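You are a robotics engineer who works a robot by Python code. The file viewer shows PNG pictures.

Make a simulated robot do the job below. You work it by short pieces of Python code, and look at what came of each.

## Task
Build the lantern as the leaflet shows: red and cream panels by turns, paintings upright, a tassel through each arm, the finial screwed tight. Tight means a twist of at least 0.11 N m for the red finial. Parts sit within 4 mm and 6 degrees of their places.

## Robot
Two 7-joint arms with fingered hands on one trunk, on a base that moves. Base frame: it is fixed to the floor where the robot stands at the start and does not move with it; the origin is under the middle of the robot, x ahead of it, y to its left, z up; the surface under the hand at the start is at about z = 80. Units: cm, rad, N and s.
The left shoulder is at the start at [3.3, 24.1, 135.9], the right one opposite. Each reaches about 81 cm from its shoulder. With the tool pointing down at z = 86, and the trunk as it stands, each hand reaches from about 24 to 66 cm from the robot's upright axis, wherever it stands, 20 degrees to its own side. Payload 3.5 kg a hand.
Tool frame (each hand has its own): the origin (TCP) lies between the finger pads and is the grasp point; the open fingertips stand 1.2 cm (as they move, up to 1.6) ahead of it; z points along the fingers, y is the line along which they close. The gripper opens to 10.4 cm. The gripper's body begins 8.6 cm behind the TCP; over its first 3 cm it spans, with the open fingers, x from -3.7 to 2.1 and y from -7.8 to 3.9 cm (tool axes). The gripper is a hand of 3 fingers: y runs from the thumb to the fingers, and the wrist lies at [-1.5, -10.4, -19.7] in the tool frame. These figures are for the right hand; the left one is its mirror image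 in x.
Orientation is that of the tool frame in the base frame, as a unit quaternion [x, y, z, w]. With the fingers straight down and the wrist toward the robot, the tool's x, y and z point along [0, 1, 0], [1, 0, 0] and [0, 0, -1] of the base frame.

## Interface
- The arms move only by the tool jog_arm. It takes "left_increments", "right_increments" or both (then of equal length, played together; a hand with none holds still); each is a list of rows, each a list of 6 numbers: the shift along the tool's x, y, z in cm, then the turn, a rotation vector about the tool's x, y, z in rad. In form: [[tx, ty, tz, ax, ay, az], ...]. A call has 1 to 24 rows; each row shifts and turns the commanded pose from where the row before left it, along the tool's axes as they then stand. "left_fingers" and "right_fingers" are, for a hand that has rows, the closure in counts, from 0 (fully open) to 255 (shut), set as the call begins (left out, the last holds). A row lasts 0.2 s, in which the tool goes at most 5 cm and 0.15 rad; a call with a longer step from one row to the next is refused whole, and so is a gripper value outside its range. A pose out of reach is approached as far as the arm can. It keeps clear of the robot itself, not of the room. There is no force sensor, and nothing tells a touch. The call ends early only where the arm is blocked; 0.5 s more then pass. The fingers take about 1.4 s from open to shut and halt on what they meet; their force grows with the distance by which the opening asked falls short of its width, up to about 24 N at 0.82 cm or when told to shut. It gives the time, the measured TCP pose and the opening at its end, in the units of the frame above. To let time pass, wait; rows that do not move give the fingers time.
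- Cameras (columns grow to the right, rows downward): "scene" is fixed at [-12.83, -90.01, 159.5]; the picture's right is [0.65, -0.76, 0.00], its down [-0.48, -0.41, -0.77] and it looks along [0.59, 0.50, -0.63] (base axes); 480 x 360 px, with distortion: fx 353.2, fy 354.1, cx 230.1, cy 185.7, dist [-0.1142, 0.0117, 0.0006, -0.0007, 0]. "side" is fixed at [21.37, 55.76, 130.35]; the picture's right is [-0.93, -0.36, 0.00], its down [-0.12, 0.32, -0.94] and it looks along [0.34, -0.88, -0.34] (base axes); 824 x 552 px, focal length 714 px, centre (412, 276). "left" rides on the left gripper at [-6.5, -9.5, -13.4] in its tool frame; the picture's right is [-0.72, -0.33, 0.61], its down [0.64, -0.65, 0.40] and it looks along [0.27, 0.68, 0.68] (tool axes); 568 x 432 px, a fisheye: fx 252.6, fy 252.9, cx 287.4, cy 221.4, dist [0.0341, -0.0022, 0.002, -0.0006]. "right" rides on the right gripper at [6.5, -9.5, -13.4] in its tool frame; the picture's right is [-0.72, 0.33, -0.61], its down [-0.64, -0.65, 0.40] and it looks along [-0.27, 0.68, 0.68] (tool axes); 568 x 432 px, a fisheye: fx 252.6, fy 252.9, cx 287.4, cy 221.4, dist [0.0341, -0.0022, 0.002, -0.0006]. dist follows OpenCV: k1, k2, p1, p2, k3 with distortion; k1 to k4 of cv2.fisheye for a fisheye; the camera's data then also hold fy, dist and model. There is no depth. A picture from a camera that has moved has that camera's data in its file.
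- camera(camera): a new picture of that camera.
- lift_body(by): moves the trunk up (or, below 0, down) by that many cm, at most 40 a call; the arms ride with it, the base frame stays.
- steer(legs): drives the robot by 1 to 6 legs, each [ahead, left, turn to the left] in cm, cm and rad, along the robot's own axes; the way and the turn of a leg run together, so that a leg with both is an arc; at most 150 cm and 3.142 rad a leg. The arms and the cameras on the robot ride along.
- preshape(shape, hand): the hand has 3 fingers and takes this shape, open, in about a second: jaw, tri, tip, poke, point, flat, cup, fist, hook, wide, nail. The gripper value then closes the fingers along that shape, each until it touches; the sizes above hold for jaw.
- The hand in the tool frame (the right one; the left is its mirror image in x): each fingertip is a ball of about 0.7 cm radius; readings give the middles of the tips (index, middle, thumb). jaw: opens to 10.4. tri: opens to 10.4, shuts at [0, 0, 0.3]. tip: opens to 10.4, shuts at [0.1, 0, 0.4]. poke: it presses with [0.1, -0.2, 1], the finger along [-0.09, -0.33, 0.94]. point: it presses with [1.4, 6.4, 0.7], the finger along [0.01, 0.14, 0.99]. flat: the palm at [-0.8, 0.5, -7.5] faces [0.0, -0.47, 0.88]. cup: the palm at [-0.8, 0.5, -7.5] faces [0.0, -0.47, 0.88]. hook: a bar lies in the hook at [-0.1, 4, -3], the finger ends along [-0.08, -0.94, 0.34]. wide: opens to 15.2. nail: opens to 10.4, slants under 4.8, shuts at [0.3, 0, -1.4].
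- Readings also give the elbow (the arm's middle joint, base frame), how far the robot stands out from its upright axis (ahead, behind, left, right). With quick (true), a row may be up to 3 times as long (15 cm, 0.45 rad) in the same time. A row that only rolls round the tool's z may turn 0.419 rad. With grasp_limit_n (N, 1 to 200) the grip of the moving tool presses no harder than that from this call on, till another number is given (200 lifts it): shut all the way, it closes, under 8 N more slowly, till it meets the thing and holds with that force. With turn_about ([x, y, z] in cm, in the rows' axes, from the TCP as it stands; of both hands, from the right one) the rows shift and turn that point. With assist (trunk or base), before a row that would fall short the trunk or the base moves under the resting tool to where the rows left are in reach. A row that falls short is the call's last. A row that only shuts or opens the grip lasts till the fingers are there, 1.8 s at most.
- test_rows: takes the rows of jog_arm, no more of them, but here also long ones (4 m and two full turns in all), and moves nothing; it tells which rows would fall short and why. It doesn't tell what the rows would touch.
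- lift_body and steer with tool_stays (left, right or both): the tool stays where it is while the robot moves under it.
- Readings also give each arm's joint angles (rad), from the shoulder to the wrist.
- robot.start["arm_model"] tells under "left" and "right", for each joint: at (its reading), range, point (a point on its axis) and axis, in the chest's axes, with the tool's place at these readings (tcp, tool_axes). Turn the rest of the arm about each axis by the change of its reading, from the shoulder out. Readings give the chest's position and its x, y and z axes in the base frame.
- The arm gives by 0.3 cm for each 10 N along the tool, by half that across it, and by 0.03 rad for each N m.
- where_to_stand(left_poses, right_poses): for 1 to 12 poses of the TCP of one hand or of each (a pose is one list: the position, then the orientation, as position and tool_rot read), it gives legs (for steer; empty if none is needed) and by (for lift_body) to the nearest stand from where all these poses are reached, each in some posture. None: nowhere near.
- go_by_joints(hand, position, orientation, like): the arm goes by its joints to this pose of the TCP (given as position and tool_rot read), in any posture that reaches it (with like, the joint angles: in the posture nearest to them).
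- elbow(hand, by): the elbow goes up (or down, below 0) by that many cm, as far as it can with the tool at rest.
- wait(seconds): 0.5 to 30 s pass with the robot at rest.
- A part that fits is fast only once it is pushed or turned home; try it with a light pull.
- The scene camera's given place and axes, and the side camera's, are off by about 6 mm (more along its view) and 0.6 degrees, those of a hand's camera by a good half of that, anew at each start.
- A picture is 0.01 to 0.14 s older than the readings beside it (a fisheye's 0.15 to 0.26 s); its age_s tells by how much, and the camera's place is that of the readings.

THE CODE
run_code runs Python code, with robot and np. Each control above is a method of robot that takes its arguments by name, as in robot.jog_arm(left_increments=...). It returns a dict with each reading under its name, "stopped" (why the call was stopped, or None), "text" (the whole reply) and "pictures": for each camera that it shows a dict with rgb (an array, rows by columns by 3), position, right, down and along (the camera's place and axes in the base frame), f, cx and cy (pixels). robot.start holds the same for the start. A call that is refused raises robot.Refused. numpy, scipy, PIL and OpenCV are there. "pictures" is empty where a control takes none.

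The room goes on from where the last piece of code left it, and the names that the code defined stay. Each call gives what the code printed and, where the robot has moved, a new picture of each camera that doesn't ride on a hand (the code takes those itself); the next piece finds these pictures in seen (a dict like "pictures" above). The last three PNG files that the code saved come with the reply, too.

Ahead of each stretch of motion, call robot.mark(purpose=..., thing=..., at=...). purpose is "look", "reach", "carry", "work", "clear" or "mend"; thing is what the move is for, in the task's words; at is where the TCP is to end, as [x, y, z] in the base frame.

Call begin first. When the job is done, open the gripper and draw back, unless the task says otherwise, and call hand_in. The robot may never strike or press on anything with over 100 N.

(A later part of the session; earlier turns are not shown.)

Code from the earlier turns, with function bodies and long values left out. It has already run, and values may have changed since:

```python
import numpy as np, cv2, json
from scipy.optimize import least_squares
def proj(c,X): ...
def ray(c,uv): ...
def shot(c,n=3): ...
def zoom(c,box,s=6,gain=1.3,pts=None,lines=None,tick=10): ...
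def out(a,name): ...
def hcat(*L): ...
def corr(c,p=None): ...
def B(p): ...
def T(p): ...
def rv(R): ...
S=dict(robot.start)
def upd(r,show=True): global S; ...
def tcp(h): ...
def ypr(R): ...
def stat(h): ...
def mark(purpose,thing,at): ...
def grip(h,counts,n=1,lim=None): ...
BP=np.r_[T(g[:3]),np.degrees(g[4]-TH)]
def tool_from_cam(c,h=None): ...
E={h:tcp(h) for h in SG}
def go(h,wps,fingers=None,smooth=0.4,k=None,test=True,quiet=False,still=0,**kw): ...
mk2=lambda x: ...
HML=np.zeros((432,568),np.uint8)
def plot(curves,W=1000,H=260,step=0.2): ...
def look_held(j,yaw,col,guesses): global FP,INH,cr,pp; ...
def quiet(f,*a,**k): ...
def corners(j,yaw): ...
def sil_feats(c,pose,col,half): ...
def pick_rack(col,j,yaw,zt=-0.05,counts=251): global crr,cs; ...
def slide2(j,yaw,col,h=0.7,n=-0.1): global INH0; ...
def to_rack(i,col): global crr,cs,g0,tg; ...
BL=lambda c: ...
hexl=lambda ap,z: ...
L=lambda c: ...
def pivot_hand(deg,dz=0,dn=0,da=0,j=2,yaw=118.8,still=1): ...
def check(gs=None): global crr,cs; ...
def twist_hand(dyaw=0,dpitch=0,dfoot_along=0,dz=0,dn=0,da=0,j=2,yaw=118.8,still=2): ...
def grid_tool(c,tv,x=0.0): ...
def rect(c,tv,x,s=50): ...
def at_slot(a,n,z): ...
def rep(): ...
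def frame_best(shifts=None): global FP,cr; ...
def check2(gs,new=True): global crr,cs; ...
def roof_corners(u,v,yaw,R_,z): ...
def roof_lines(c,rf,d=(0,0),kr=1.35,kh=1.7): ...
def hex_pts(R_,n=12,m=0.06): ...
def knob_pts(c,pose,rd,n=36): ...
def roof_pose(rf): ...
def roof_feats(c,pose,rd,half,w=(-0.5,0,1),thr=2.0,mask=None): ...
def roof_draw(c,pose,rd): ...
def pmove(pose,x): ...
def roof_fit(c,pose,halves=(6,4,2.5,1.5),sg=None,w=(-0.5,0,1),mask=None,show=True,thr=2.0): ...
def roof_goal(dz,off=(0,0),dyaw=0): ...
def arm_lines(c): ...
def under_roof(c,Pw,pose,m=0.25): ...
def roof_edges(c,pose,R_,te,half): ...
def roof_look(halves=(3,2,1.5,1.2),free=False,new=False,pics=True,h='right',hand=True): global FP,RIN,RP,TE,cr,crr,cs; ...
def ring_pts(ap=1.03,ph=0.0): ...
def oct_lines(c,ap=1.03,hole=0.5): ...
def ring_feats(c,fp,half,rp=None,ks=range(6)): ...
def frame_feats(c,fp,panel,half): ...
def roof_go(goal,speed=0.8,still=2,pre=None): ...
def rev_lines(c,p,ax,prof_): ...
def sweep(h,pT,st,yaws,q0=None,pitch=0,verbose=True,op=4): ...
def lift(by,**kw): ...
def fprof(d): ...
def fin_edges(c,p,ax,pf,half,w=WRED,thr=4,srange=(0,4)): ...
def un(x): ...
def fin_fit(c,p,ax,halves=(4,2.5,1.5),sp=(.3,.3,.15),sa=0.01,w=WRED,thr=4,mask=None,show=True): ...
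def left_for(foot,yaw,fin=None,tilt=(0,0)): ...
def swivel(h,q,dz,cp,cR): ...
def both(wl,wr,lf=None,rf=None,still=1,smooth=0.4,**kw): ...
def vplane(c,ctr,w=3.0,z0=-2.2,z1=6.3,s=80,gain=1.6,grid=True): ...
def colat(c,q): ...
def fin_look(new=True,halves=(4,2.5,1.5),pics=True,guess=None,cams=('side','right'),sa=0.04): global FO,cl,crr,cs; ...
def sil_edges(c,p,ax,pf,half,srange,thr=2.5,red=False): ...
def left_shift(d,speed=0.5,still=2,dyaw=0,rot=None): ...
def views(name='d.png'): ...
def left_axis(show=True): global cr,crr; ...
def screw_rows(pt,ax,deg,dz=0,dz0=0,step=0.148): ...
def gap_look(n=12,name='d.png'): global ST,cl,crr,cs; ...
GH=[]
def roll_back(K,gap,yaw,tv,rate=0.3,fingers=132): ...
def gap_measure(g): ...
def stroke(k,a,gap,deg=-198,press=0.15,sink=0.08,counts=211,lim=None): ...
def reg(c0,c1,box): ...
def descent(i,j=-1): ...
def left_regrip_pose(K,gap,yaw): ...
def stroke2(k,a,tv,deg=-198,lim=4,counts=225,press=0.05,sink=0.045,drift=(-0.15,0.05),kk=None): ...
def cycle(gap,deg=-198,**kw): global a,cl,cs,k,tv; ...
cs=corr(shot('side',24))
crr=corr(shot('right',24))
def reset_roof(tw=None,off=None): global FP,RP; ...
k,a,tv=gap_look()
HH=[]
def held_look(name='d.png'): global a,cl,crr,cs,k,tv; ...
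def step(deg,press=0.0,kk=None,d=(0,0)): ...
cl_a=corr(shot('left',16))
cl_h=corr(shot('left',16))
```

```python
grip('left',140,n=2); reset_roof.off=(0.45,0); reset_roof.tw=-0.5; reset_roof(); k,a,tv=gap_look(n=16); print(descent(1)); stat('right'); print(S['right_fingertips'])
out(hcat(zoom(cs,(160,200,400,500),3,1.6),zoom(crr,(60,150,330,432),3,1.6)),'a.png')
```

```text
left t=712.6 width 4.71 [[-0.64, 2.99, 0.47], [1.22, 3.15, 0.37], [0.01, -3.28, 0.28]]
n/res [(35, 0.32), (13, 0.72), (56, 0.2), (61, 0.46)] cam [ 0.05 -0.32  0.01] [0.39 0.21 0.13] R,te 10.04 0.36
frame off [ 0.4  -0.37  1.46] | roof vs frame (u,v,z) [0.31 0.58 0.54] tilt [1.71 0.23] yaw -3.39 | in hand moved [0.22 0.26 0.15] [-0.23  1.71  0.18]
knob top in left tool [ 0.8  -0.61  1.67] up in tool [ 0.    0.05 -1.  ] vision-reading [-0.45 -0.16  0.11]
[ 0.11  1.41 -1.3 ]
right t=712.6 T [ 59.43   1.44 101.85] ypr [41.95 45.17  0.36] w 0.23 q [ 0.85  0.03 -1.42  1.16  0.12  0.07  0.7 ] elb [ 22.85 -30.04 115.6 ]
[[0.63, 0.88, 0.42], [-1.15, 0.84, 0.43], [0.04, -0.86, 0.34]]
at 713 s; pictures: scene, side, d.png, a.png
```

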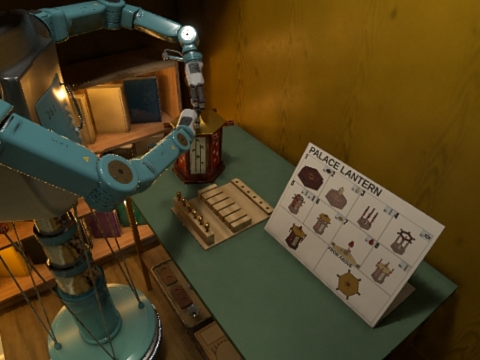

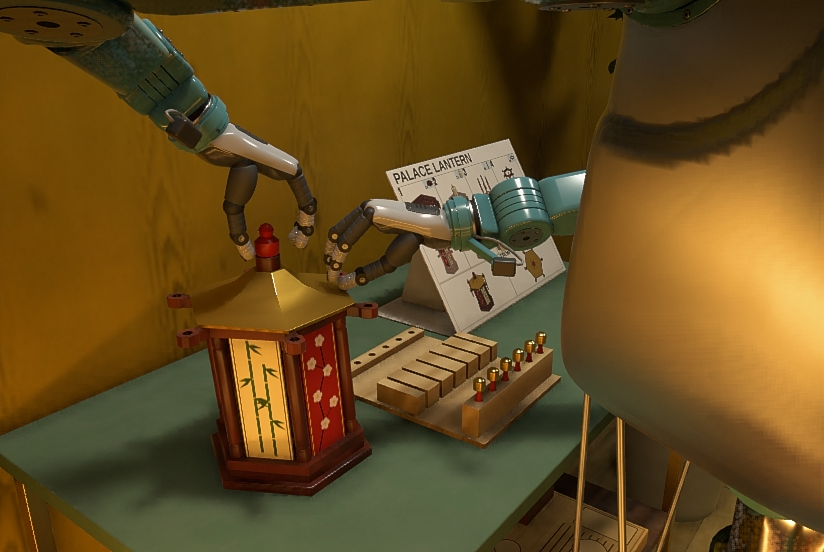

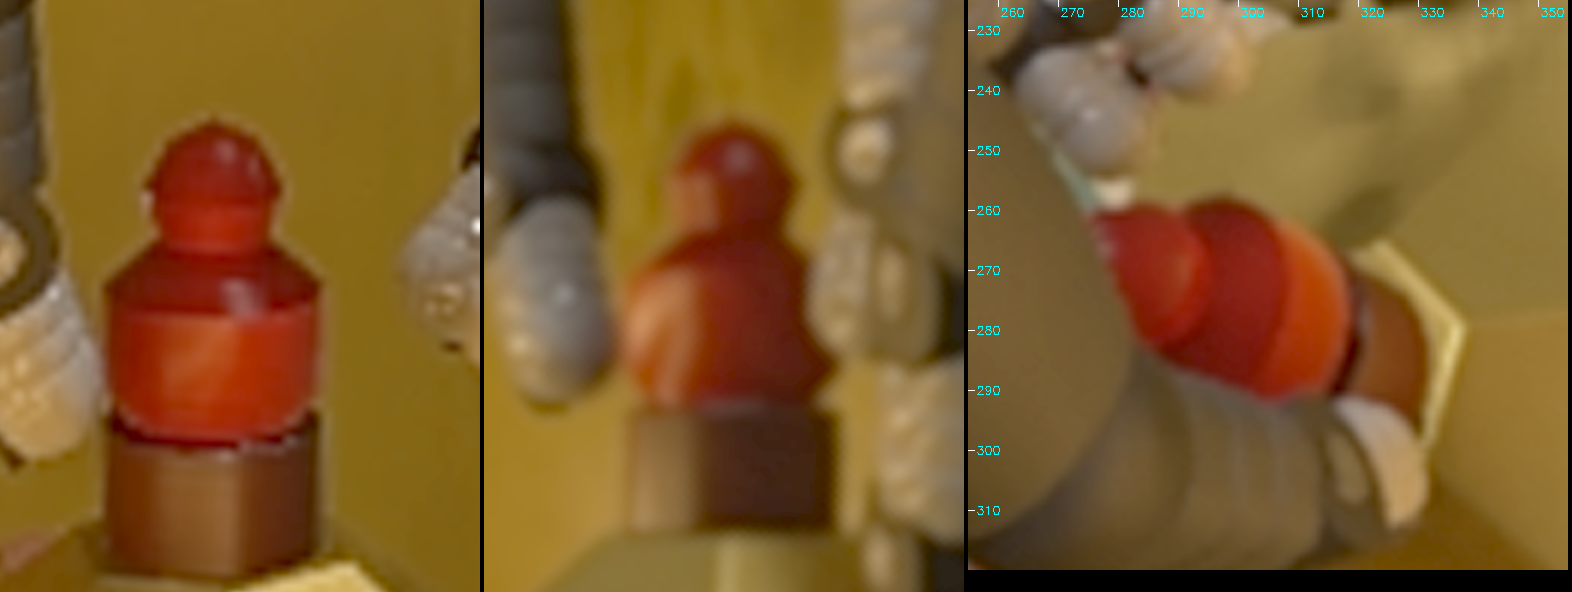

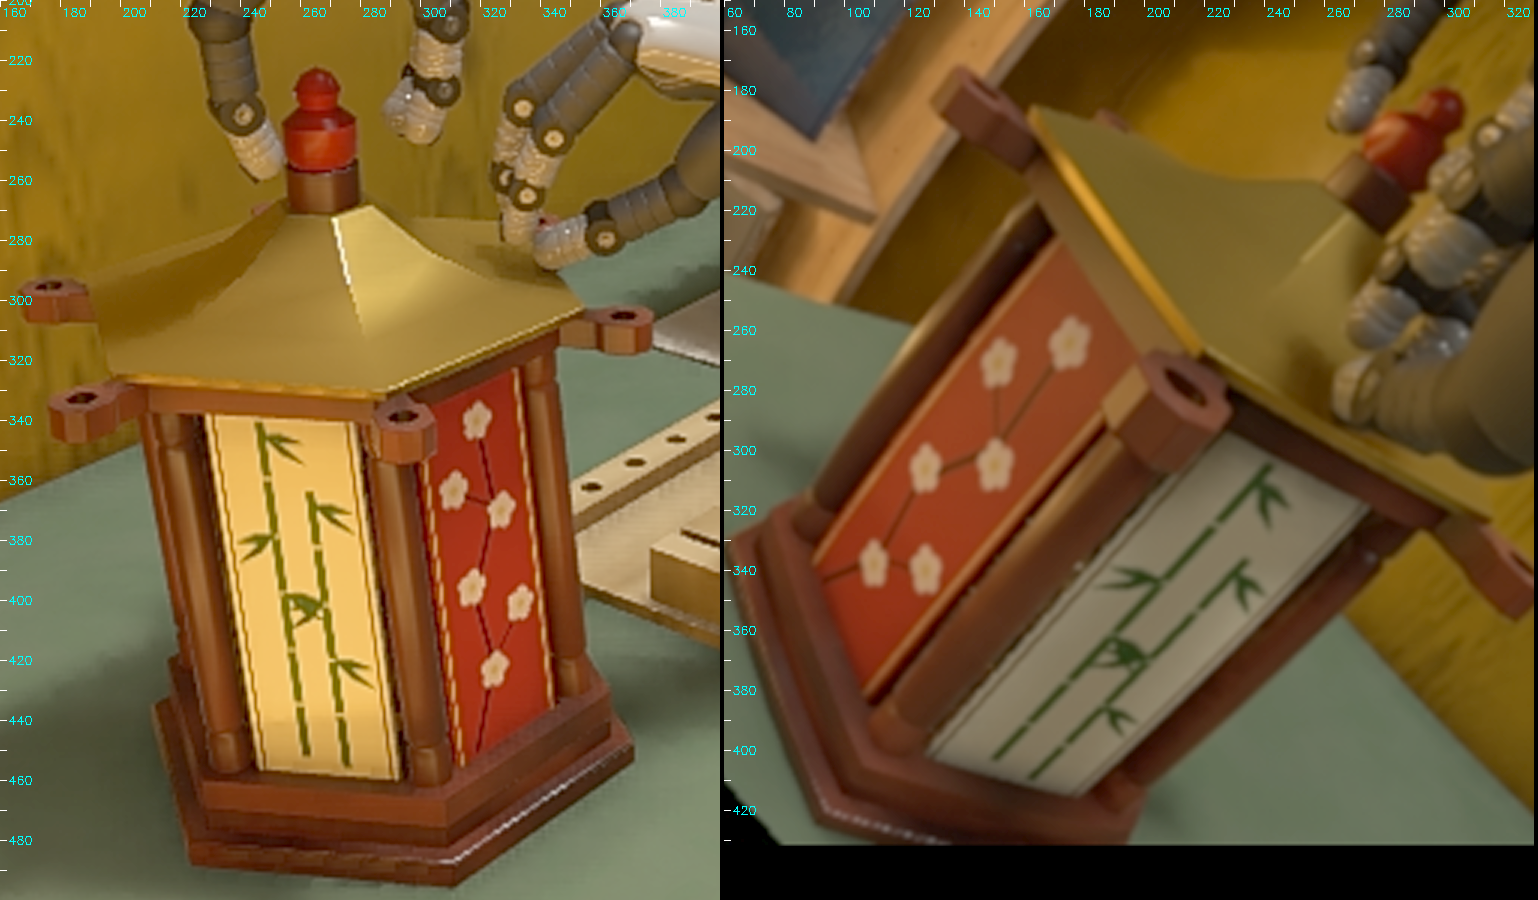

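```python
e=tcp('right'); E['right']=e
mark('clear','roof',T(e[0])+[-0.9,-0.7,1.3])
go('right',[(T(e[0])+[-0.5,-0.2,0.45],e[1],0.15,0.05),(T(e[0])+[-0.9,-0.7,1.3],e[1],0.4,0.05)],smooth=0.2,still=2,k=0)
reset_roof.off=(0.07,-0.05); reset_roof.tw=-0.25; reset_roof(); k,a,tv=gap_look(n=16); print(descent(1))
print('arms',[np.round(reg(GH[1][0],cs,box)/8.5,2).tolist() for box in [(172,288,200,310),(180,325,212,348),(288,333,318,358),(355,300,390,323)]],'base',np.round(reg(GH[1][0],cs,(290,455,330,498))/8.5,2))
out(hcat(zoom(cs,(160,200,400,500),3,1.6),zoom(crr,(60,150,330,432),3,1.6)),'a.png')
```

```text
right t=715.0 aim [ 58.53   0.74 103.15] read-aim [ 0.04  0.09 -0.15] [-0.16  0.    0.12] w 0.2 q [ 0.86  0.08 -1.42  1.26  0.13  0.02  0.71] elb [ 21.66 -31.24 115.74]
n/res [(49, 0.51), (58, 0.14), (60, 0.17), (65, 0.21)] cam [-0.04  0.22  0.03] [ 0.11 -0.19  0.08] R,te 10.04 0.36
frame off [ 0.14 -0.05  0.06] | roof vs frame (u,v,z) [ 0.06 -0.    0.4 ] tilt [0.55 0.24] yaw -1.70 | in hand moved [0.09 0.04 0.01] [-0.24  0.55  0.21]
knob top in left tool [-0.31  0.16  1.67] up in tool [ 0.    0.05 -1.  ] vision-reading [ 0.18 -0.03 -0.05]
[ 0.28 -0.17  0.45]
arms [[-0.04, -0.01], [-0.04, 0.02], [-0.03, -0.04], [-0.05, -0.01]] base [-0.02 -0.01]
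at 715 s; pictures: scene, side, d.png, a.png
```

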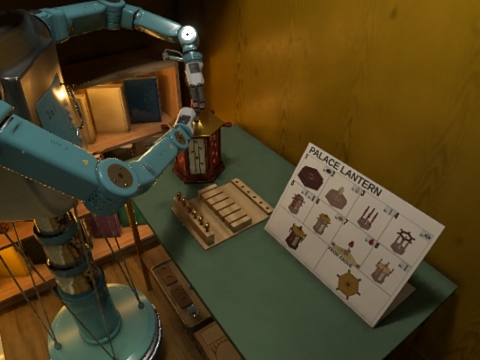

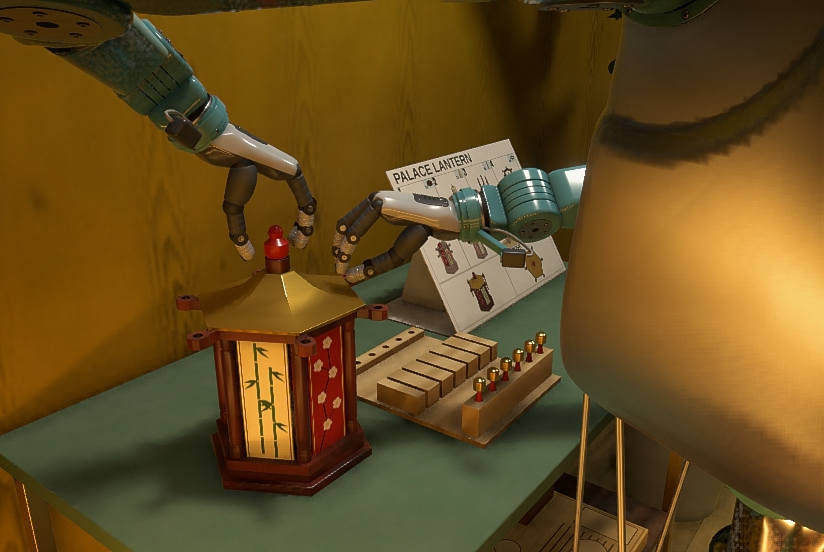

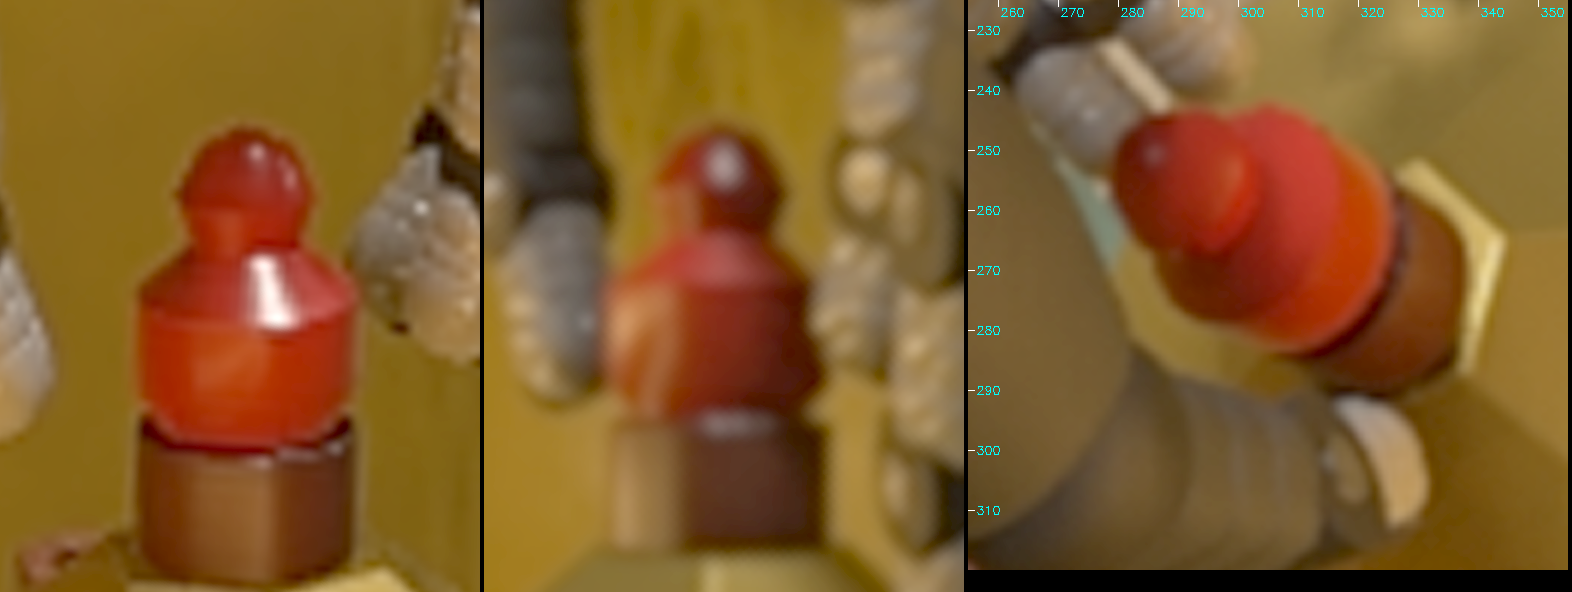

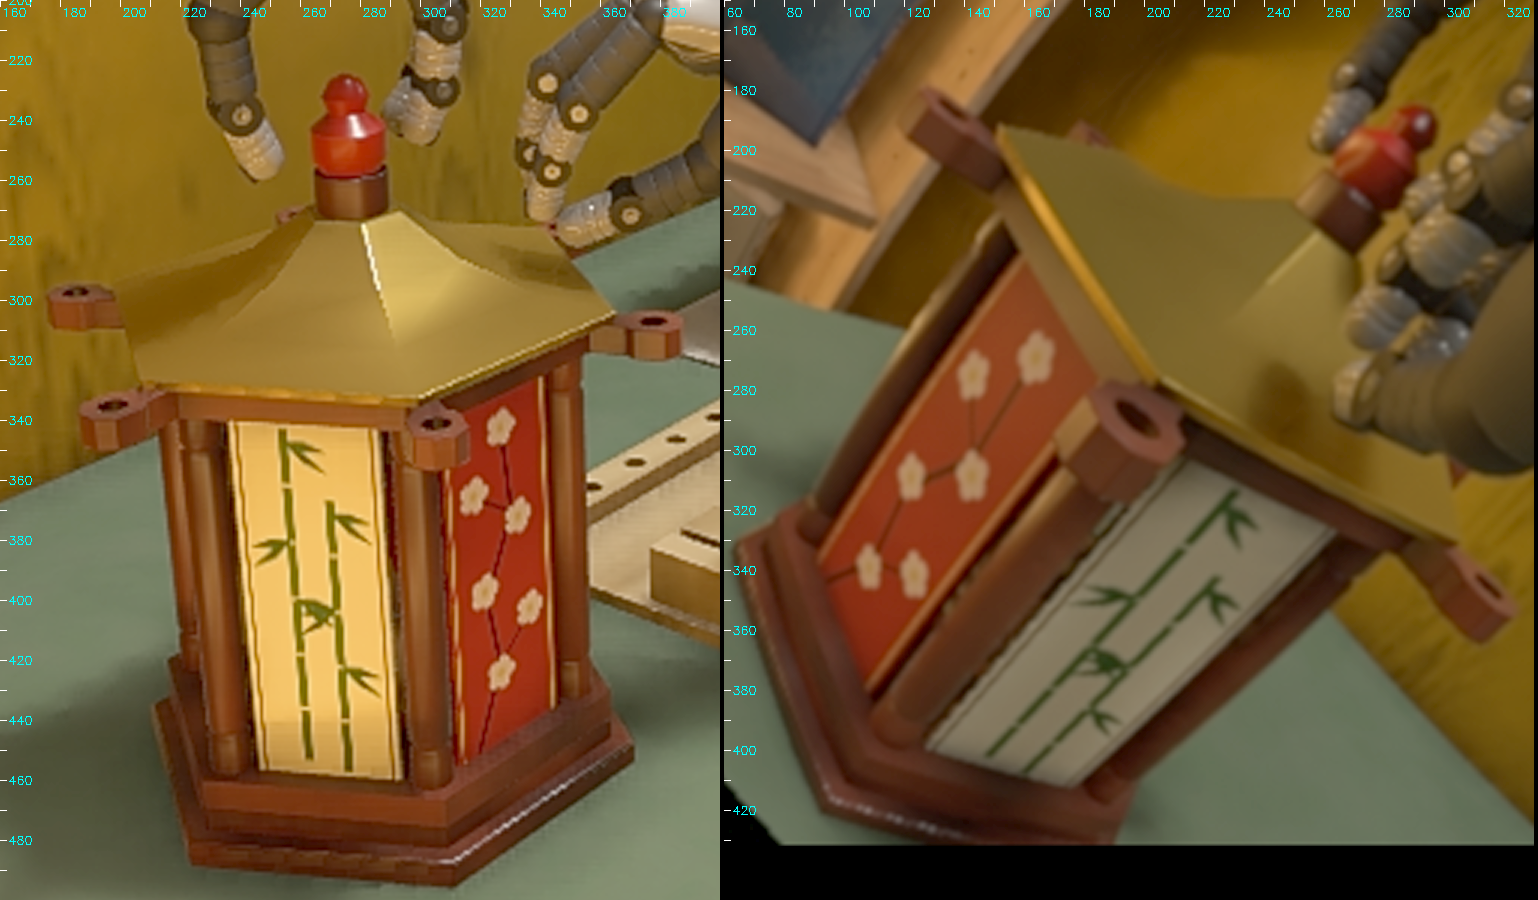

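```python
cl=corr(shot('left',16)); out(hcat(cl_h['rgb'],cl['rgb']),'a.png')
for j in range(len(GH)):
    pass
def top_rim(c):
    f=reg(GH[1][0],c,(266,219,286,229)); kx=reg(GH[1][0],c,(262,262,270,271)); kr=reg(GH[1][0],c,(268,258,279,266))
    return np.round([f[0]/8.5,f[1]/8.5,kx[0]/8.5,kr[1]/8.5],3)
for j in (1,5,8,10,12,14,16,-1): print(j,top_rim(GH[j][0]))
```

```text
1 [0. 0. 0. 0.]
5 [-0.03  0.06 -0.03  0.02]
8 [-0.01  0.12 -0.03  0.02]
10 [-0.03  0.17 -0.04  0.04]
12 [-0.03  0.22 -0.04  0.05]
14 [ 0.02  0.28 -0.    0.03]
16 [-0.02  0.29 -0.04  0.07]
-1 [-0.07  0.35 -0.1   0.07]
at 715 s; pictures: a.png
```

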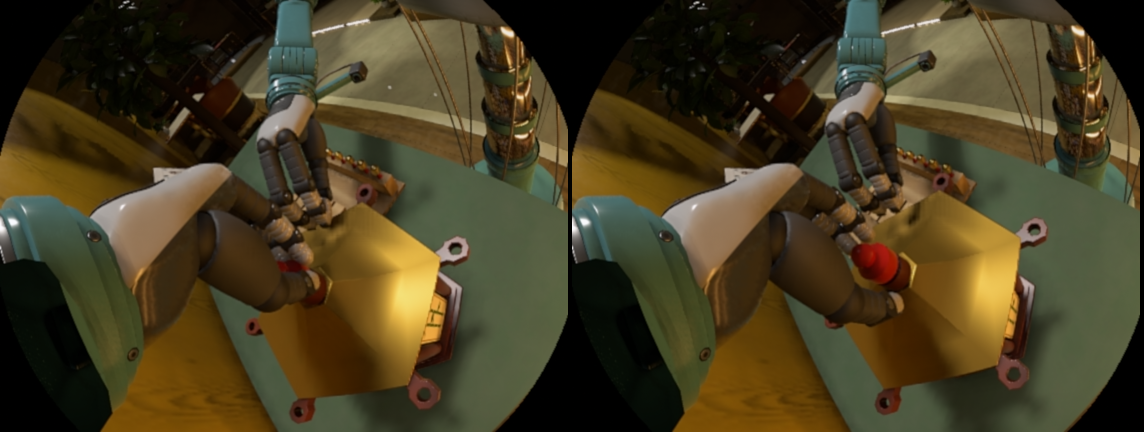

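```python
def static_pts(c,uv):
    d=ray(c,uv); o=T(c['position']); d=T(d); P=np.full((len(uv),3),np.nan); kind=np.zeros(len(uv),int)
    for i,di in enumerate(d):
        ts=[]
        if di[2]<0:
            t=(79.7-o[2])/di[2]; p=o+t*di
            if 34.4<p[0]<95.5 and -80<p[1]<28.6: ts.append((t,1))
            ts.append((-o[2]/di[2],2))
        if di[0]>0: ts.append(((97-o[0])/di[0],3))
        if di[1]>0:
            t=(57-o[1])/di[1]
            if (o+t*di)[2]<106: ts.append((t,4))
        ts.append((250,5)); t,kk=min(ts); P[i]=o+t*di; kind[i]=kk
    return B(P),kind
def spring(c0,c1,excl=(),show=None):
    g=lambda c:cv2.cvtColor((255*(c['rgb']/255.)**(1/1.5)).astype(np.uint8),cv2.COLOR_RGB2GRAY)
    g0,g1=g(c0),g(c1); M=np.full(g0.shape,255,np.uint8); M[cv2.dilate(HML.astype(np.uint8),np.ones((21,21)))>0]=0
    yy,xx=np.mgrid[:432,:568]; M[np.hypot(xx-287,yy-221)>275]=0
    pts=np.array([[BP[0]+14*np.cos(t),BP[1]+14*np.sin(t),z] for t in np.arange(0,6.3,0.3) for z in (83,101)]); cv2.fillConvexPoly(M,cv2.convexHull(proj(c0,B(pts)).astype(np.int32)),0)
    for b in excl: M[b[1]:b[3],b[0]:b[2]]=0
    p0=cv2.goodFeaturesToTrack(g0,400,0.01,6,mask=M); p1,st,er=cv2.calcOpticalFlowPyrLK(g0,g1,p0,None,winSize=(13,13),maxLevel=1,criteria=(3,50,0.001))
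    p0=p0[st[:,0]==1,0]; p1=p1[st[:,0]==1,0]; P,kind=static_pts(c0,p0)
    s=least_squares(lambda x:np.r_[(proj(corr(c0,x),P)-p1).ravel()/0.08,x[:3]/0.3],np.zeros(6),loss='cauchy',x_scale=[.1]*3+[.003]*3)
    r=np.linalg.norm(proj(corr(c0,s.x),P)-p1,axis=1); t0,t1=tool_from_cam(c0),tool_from_cam(corr(c0,s.x))
    print('n',len(P),np.bincount(kind),'res %.3f'%np.median(r),'tool shift',T(t1[0]-t0[0]),'turn deg',np.round(np.degrees(T(rv(t1[1]@t0[1].T))),3))
    if show:
        im=c0['rgb'].astype(np.uint8).copy()
        for p,rr in zip(p0,r): cv2.circle(im,(int(p[0]),int(p[1])),2,(0,255,0) if rr<0.2 else (255,0,0),1)
        out(cv2.resize(im,None,fx=2,fy=2),show)
    return np.degrees(T(rv(t1[1]@t0[1].T)))[2]
spring(cl_h,cl,excl=[(250,0,375,130),(250,100,335,240),(400,0,568,190)],show='a.png')
print(len(HH)); spring(HH[1][2],cl_a,excl=[])
```

```text
n 117 [  0   5   2   1   0 109] res 0.225 tool shift [0.2  0.04 0.01] turn deg [ 0.16 -0.11 -0.28]
5
n 27 [ 0 13  0  2 12] res 0.011 tool shift [ 0.01  0.   -0.  ] turn deg [-0.    0.01 -0.  ]
at 715 s; pictures: a.png
```

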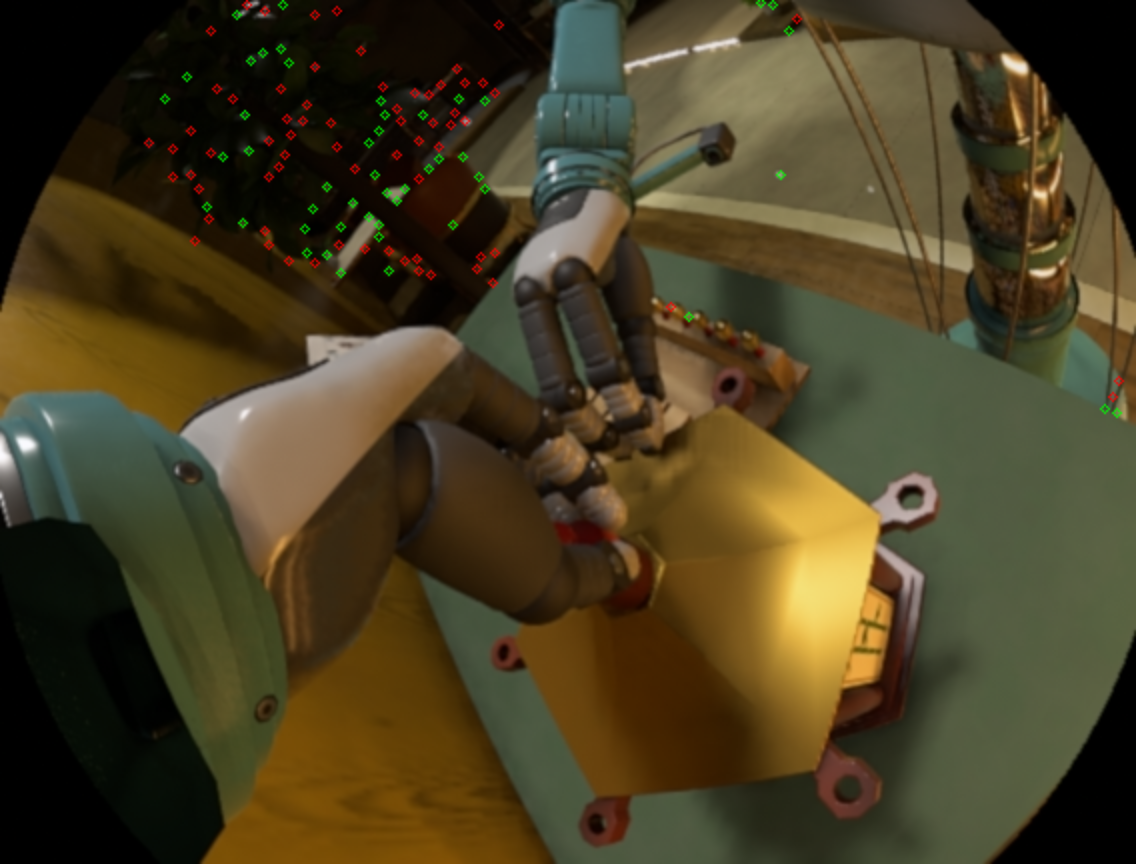

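```python
reset_roof(); k,a,tv=gap_look(n=8)
dl=tv[1]@np.r_[k[0]-0.15,k[1]-0.03,0]; dl=T(dl); dl[2]=0.0; print(dl)
mark('work','finial',T(tv[0])+dl)
er=tcp('right'); el=tcp('left')
rows_r=[list(er[1].T@B(x))+[0,0,0] for x in np.array([[0.3,0.2,-0.3],[0.3,0.25,-0.35],[0.2,0.15,-0.3],[0.02,0.02,-0.2],[0,0,-0.15],[0,0,0]])]
rows_l=[list(el[1].T@B(dl*w))+[0,0,0] for w in (0.25,0.4,0.35,0,0,0)]
upd(robot.jog_arm(left_increments=[[float(x) for x in r] for r in rows_l],right_increments=[[float(x) for x in r] for r in rows_r])); stat('left'); stat('right'); held_look()
```

```text
n/res [(50, 0.46), (58, 0.14), (60, 0.2), (67, 0.21)] cam [-0.02  0.2   0.02] [ 0.09 -0.21  0.1 ] R,te 10.04 0.36
frame off [ 0.15 -0.05  0.06] | roof vs frame (u,v,z) [0.04 0.01 0.41] tilt [0.55 0.24] yaw -1.67 | in hand moved [0.08 0.05 0.02] [-0.23  0.55  0.24]
knob top in left tool [-0.31  0.16  1.66] up in tool [ 0.01  0.05 -1.  ] vision-reading [ 0.16 -0.02 -0.05]
[-0.48  0.01  0.  ]
left t=716.7 T [ 63.28   7.4  106.61] ypr [-106.79    2.69    0.17] w 4.71 q [ 1.55  1.06 -1.82  1.49  2.27 -0.96 -1.31] elb [ 48.84  36.88 134.31]
right t=716.7 T [ 59.27   1.44 101.67] ypr [42.06 45.04  0.25] w 0.35 q [ 0.85  0.03 -1.42  1.17  0.12  0.07  0.7 ] elb [ 22.38 -29.54 115.19]
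n/res [(51, 0.42), (58, 0.17), (59, 0.17), (65, 0.28)] cam [0.01 0.16 0.06] [ 0.12 -0.14  0.08] R,te 10.04 0.36
frame off [0.46 0.12 0.04] | roof vs frame (u,v,z) [0.03 0.04 0.42] tilt [0.51 0.24] yaw -1.63 | in hand moved [0.3  0.2  0.01] [-0.   -0.04  0.02]
knob top in left tool [ 0.34 -0.21  1.65] up in tool [ 0.    0.05 -1.  ] vision-reading [ 0.3   0.01 -0.07]
L [[-0.64, 2.99, 0.47], [1.22, 3.15, 0.37], [0.01, -3.28, 0.28]] R thumb [0.02, -0.63, 0.18]
arms [[-0.36, -0.03], [-0.33, -0.05], [-0.4, -0.03]] base [-0.03 -0.01]
at 717 s; pictures: scene, side, d.png
```

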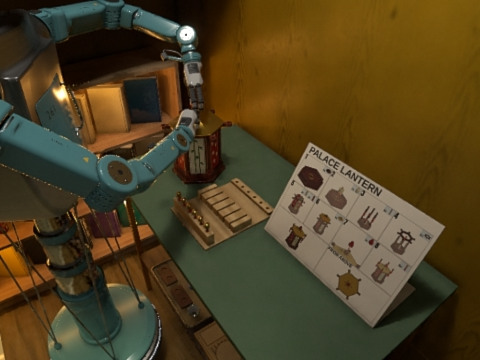

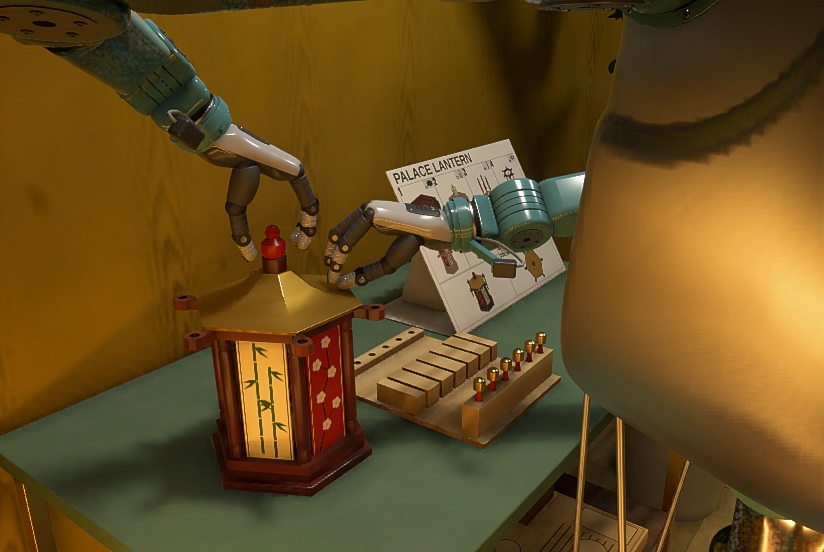

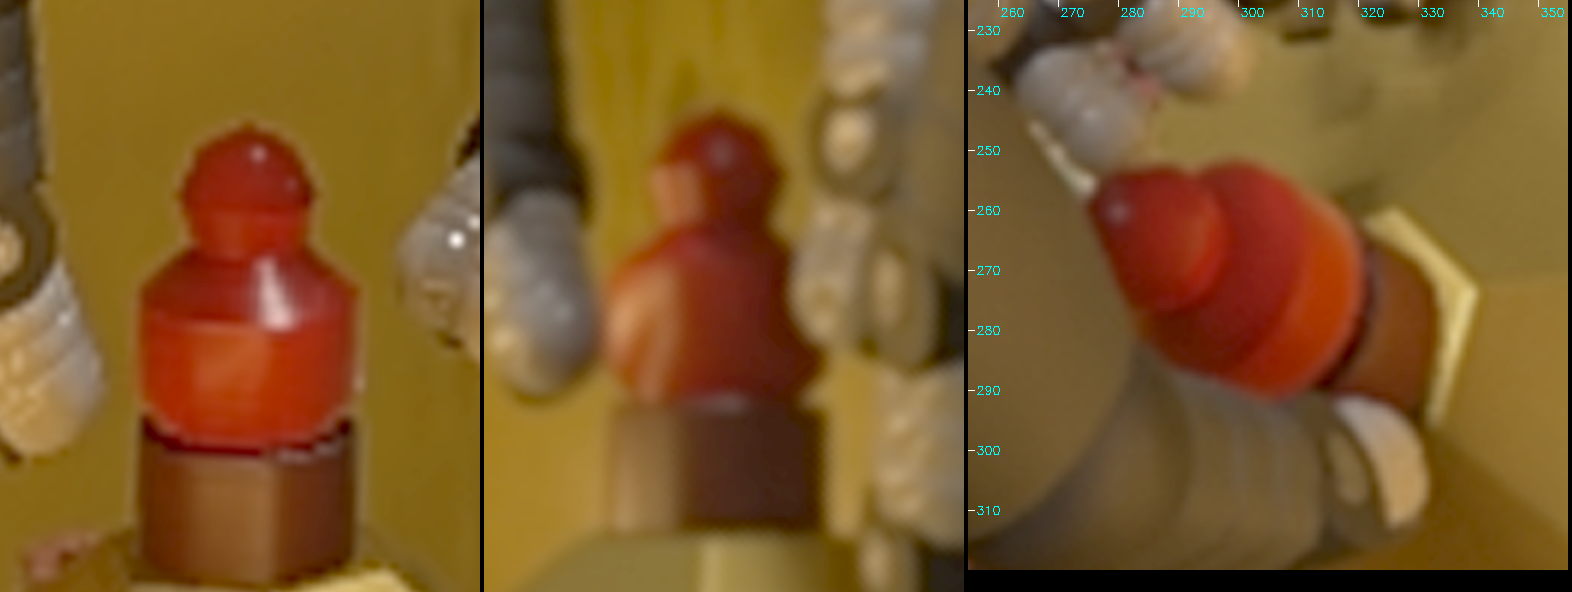

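```python
upd(robot.jog_arm(left_increments=[[float(k[0]-0.1),float(k[1]-0.0),0,0,0,0]]))
grip('left',225,n=1,lim=20); cl_0=corr(shot('left',16)); held_look()
step(-18,press=0.1,kk=np.r_[0.1,0.0,k[2]]); held_look(); cl_h=corr(shot('left',24)); yh=ypr(tcp('left')[1])
```

```text
left t=718.6 width 1.98 [[-0.65, 1.72, 0.34], [1.07, 1.59, 0.4], [-0.04, -1.79, 0.26]]
n/res [(48, 0.4), (57, 0.13), (61, 0.24), (60, 0.22)] cam [-0.05  0.36  0.06] [ 0.21 -0.22  0.09] R,te 10.04 0.36
frame off [ 0.41  0.08 -0.29] | roof vs frame (u,v,z) [0.04 0.04 0.42] tilt [0.4  0.15] yaw -1.50 | in hand moved [-0.04 -0.04 -0.  ] [ 0.08 -0.12 -0.2 ]
knob top in left tool [0.09 0.08 1.54] up in tool [ 0.01  0.05 -1.  ] vision-reading [ 0.18  0.03 -0.04]
L [[-0.65, 1.72, 0.34], [1.07, 1.59, 0.4], [-0.04, -1.79, 0.26]] R thumb [0.08, -0.93, 0.29]
arms [[-0.26, -0.05], [-0.31, -0.06], [-0.35, -0.01]] base [-0.02 -0.01]
left t=719.7 T [ 63.77   7.47 106.46] ypr [-124.79    2.87   -0.19] w 1.81 q [ 1.53  0.93 -1.8   1.26  2.35 -1.23 -1.62] elb [ 51.02  33.12 133.67]
None
n/res [(70, 0.43), (51, 0.14), (61, 0.21), (67, 0.28)] cam [0.04 0.27 0.08] [ 0.04 -0.31 -0.34] R,te 10.04 0.36
frame off [ 0.37  0.14 -1.54] | roof vs frame (u,v,z) [ 0.1  -0.04  0.38] tilt [0.46 0.22] yaw -1.90 | in hand moved [ 0.02 -0.01 -0.04] [-0.08  0.06 -1.65]
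knob top in left tool [-0.12  0.04  1.56] up in tool [-0.    0.06 -1.  ] vision-reading [ 0.33 -0.07 -0.05]
L [[-0.73, 1.71, 0.38], [1.07, 1.43, 0.22], [-0.38, -1.77, 0.26]] R thumb [0.06, -0.87, 0.32]
arms [[-0.15, -0.11], [-0.47, 0.01], [-0.42, 0.13]] base [-0.03 -0.01]
at 720 s; pictures: scene, side, d.png
```

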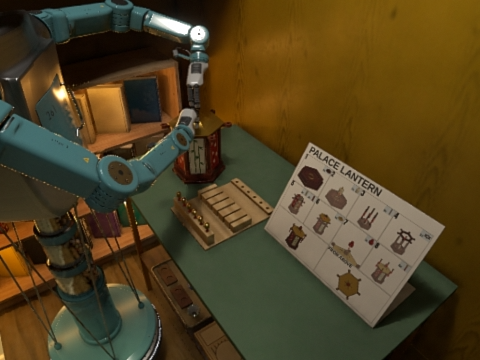

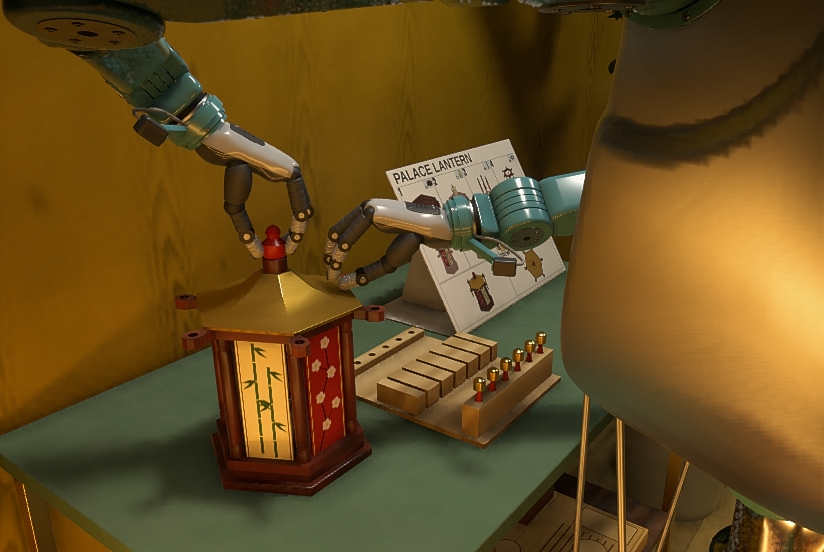

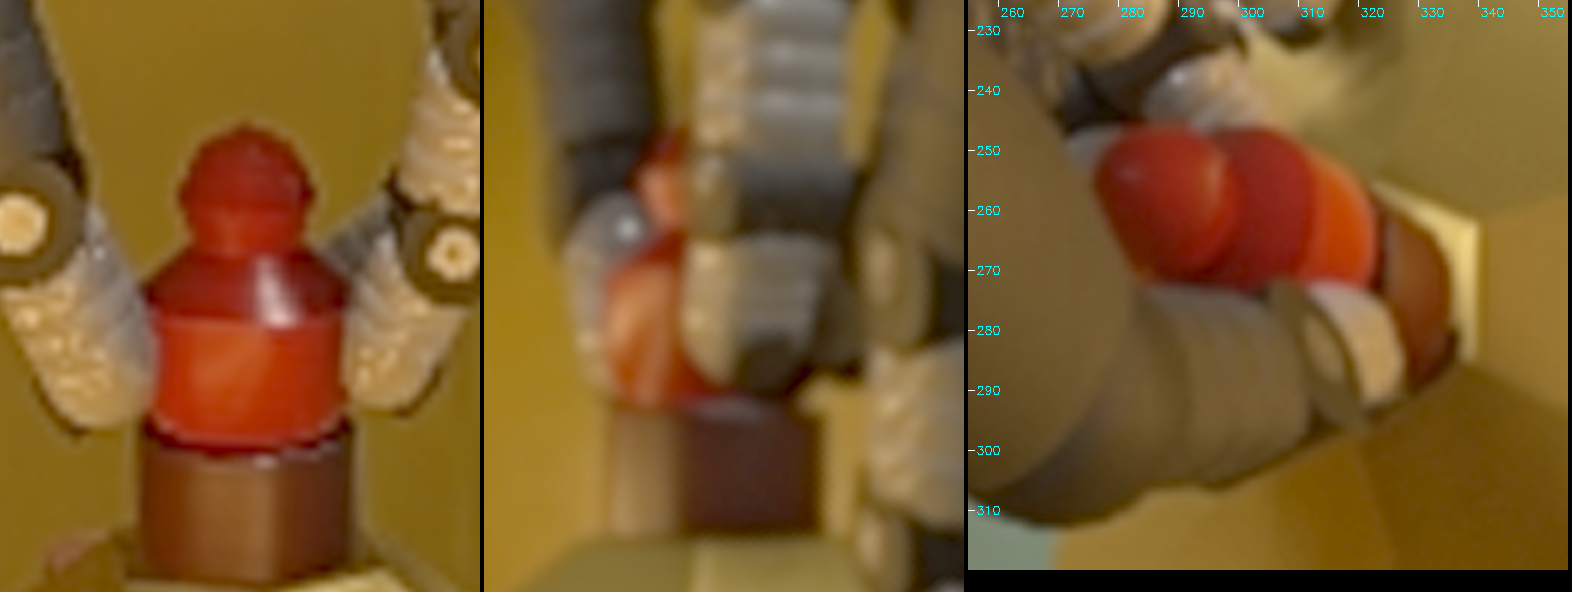

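```python
grip('left',140,n=2); cl_r=corr(shot('left',24)); print(yh,ypr(tcp('left')[1]))
y=spring(cl_h,cl_r,excl=[],show='a.png'); print('torque',np.radians(y)/0.03)
held_look(); print(top_rim(cs))
```

```text
left t=721.6 width 4.52 [[-0.65, 2.94, 0.41], [1.1, 2.93, 0.38], [-0.03, -3.12, 0.34]]
[-124.79    2.87   -0.19] [-124.89    2.91   -0.29]
n 258 [  0   7  81   0   0 170] res 0.435 tool shift [-0.01  0.12  0.07] turn deg [ 0.18  0.24 -0.55]
torque -0.3191676191072651
n/res [(66, 0.46), (58, 0.17), (58, 0.21), (69, 0.23)] cam [-0.22  0.36  0.04] [ 0.22  0.21 -0.01] R,te 10.04 0.36
frame off [ 0.34  0.06 -0.06] | roof vs frame (u,v,z) [0.1  0.02 0.4 ] tilt [0.47 0.29] yaw -2.02 | in hand moved [-0.03 -0.02  0.02] [-0.05  0.01  1.36]
knob top in left tool [0.02 0.05 1.62] up in tool [-0.01  0.05 -1.  ] vision-reading [ 0.29 -0.11 -0.09]
L [[-0.65, 2.94, 0.41], [1.1, 2.93, 0.38], [-0.03, -3.12, 0.34]] R thumb [0.1, -0.89, 0.29]
arms [[-0.2, -0.03], [-0.22, -0.05], [-0.28, -0.02]] base [-0.03 -0.01]
[-0.29  0.32 -0.34  0.06]
at 722 s; pictures: scene, side, a.png, d.png
```

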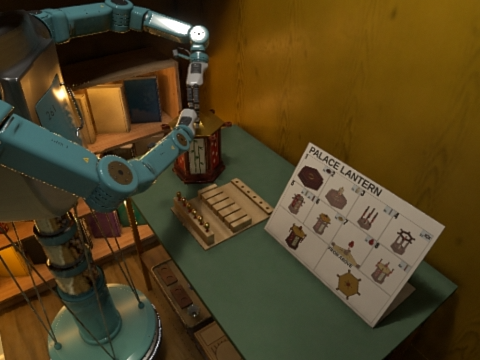

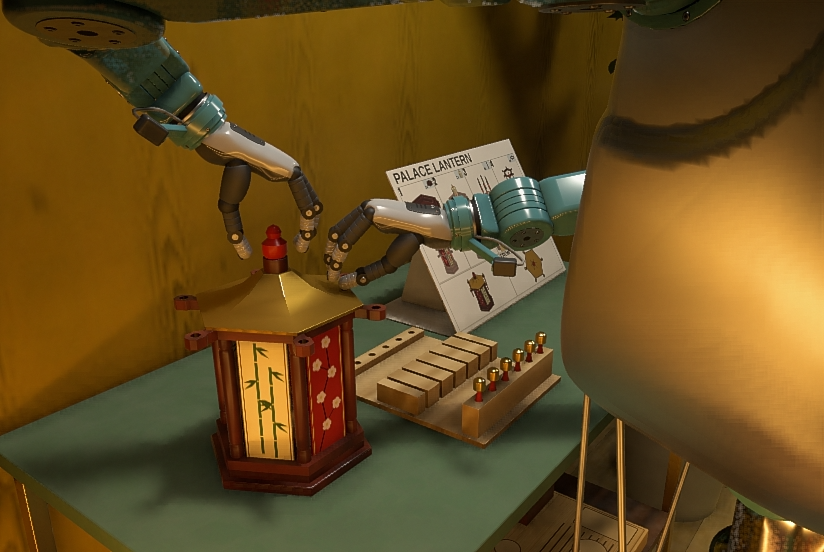

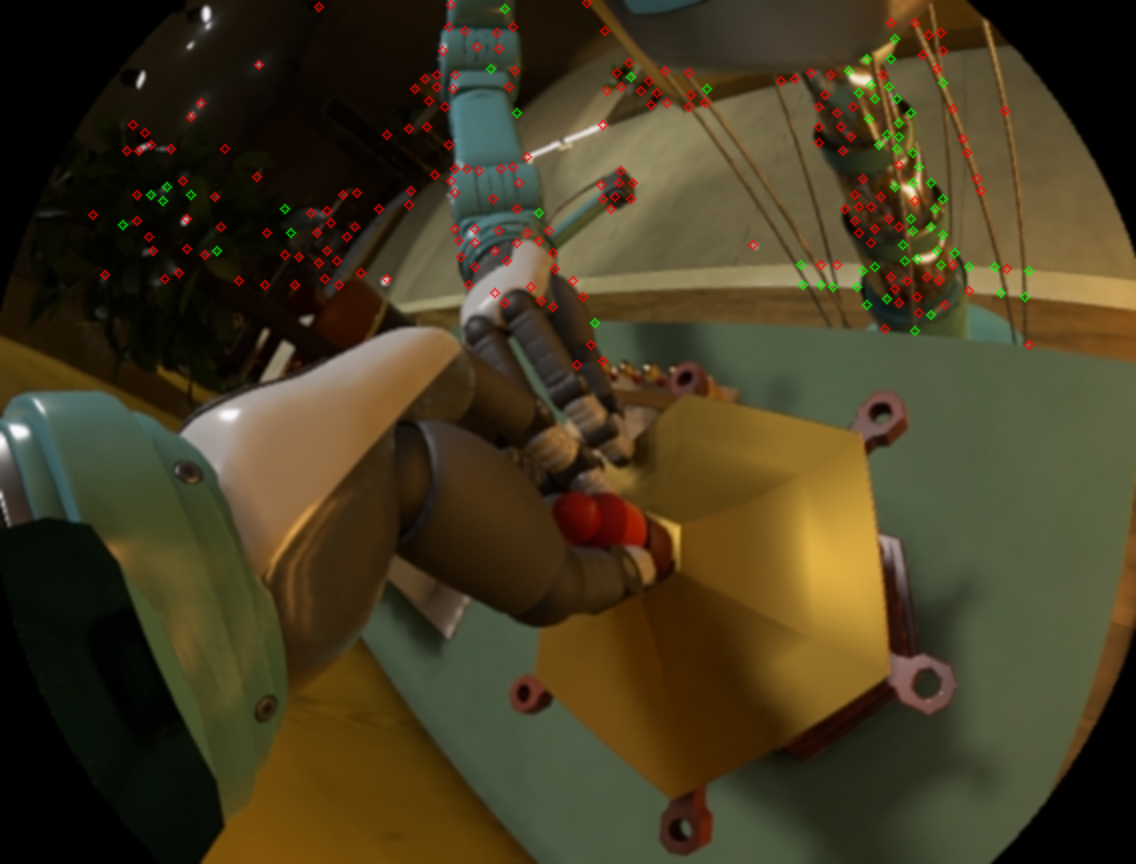

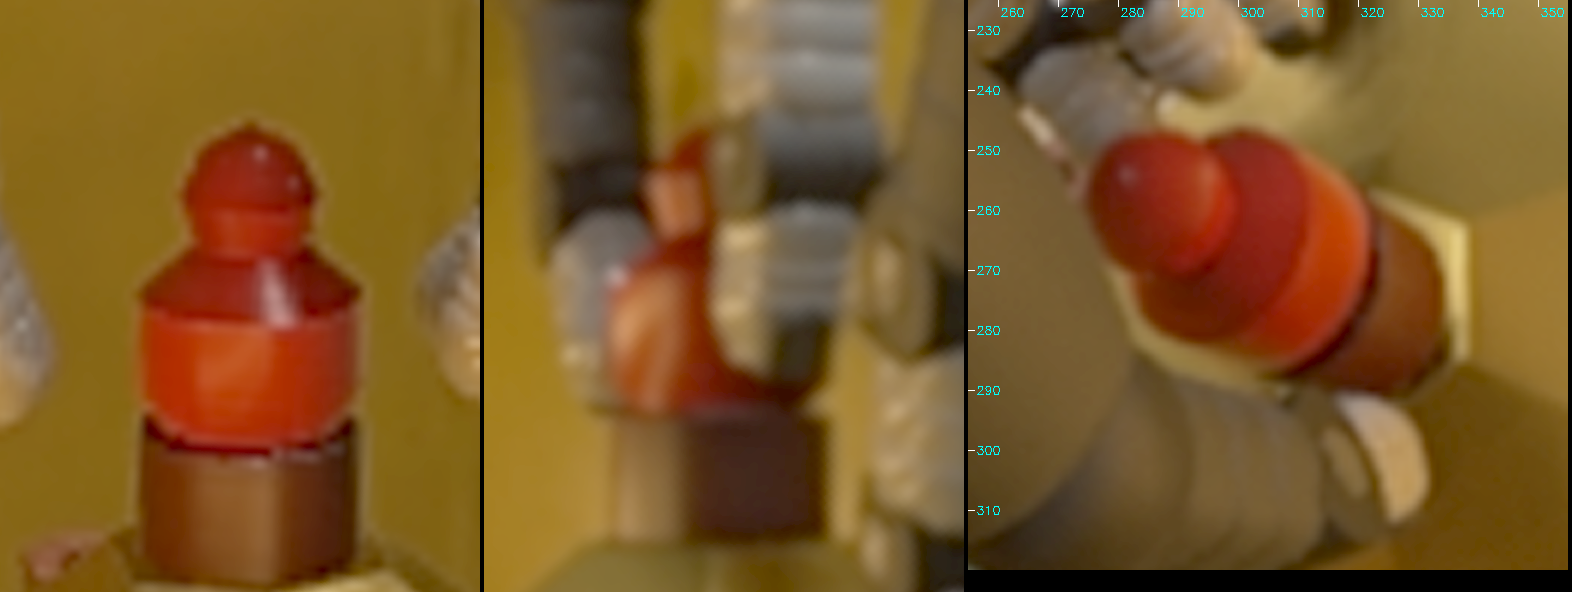

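```python
ex=[(205,0,335,190),(290,0,470,35),(395,30,490,175),(280,0,430,170),(455,0,530,180)]
y=spring(cl_h,cl_r,excl=ex,show='a.png'); print('torque',np.radians(y)/0.03)
# the same for closing the pinch with no twist, and with the robot's own column at its true distance
old=static_pts
def static_pts(c,uv):
    P,kind=old(c,uv); d=ray(c,uv); o=c['position']; st=B([9.39,1.4,0])
    for i,(x,y_) in enumerate(uv):
        if 400<x<485 and 35<y_<170:
            t=(np.linalg.norm((st-o)[:2])-5)/np.linalg.norm(d[i,:2]); P[i]=o+t*d[i]
    return P,kind
y=spring(cl_h,cl_r,excl=[(205,0,335,190),(290,0,470,60),(280,0,405,170),(480,0,530,180)],show='b.png'); print('torque',np.radians(y)/0.03)
static_pts=old
```

```text
n 59 [ 0  0  0  0  0 59] res 0.462 tool shift [-0.17 -0.03 -0.1 ] turn deg [ 0.16  0.14 -0.52]
torque -0.30055101883892216
n 126 [ 0  2 62  0  0 62] res 0.331 tool shift [-0.22  0.07 -0.04] turn deg [ 0.2   0.19 -0.51]
torque -0.29899159845397505
at 722 s; pictures: a.png, b.png
```

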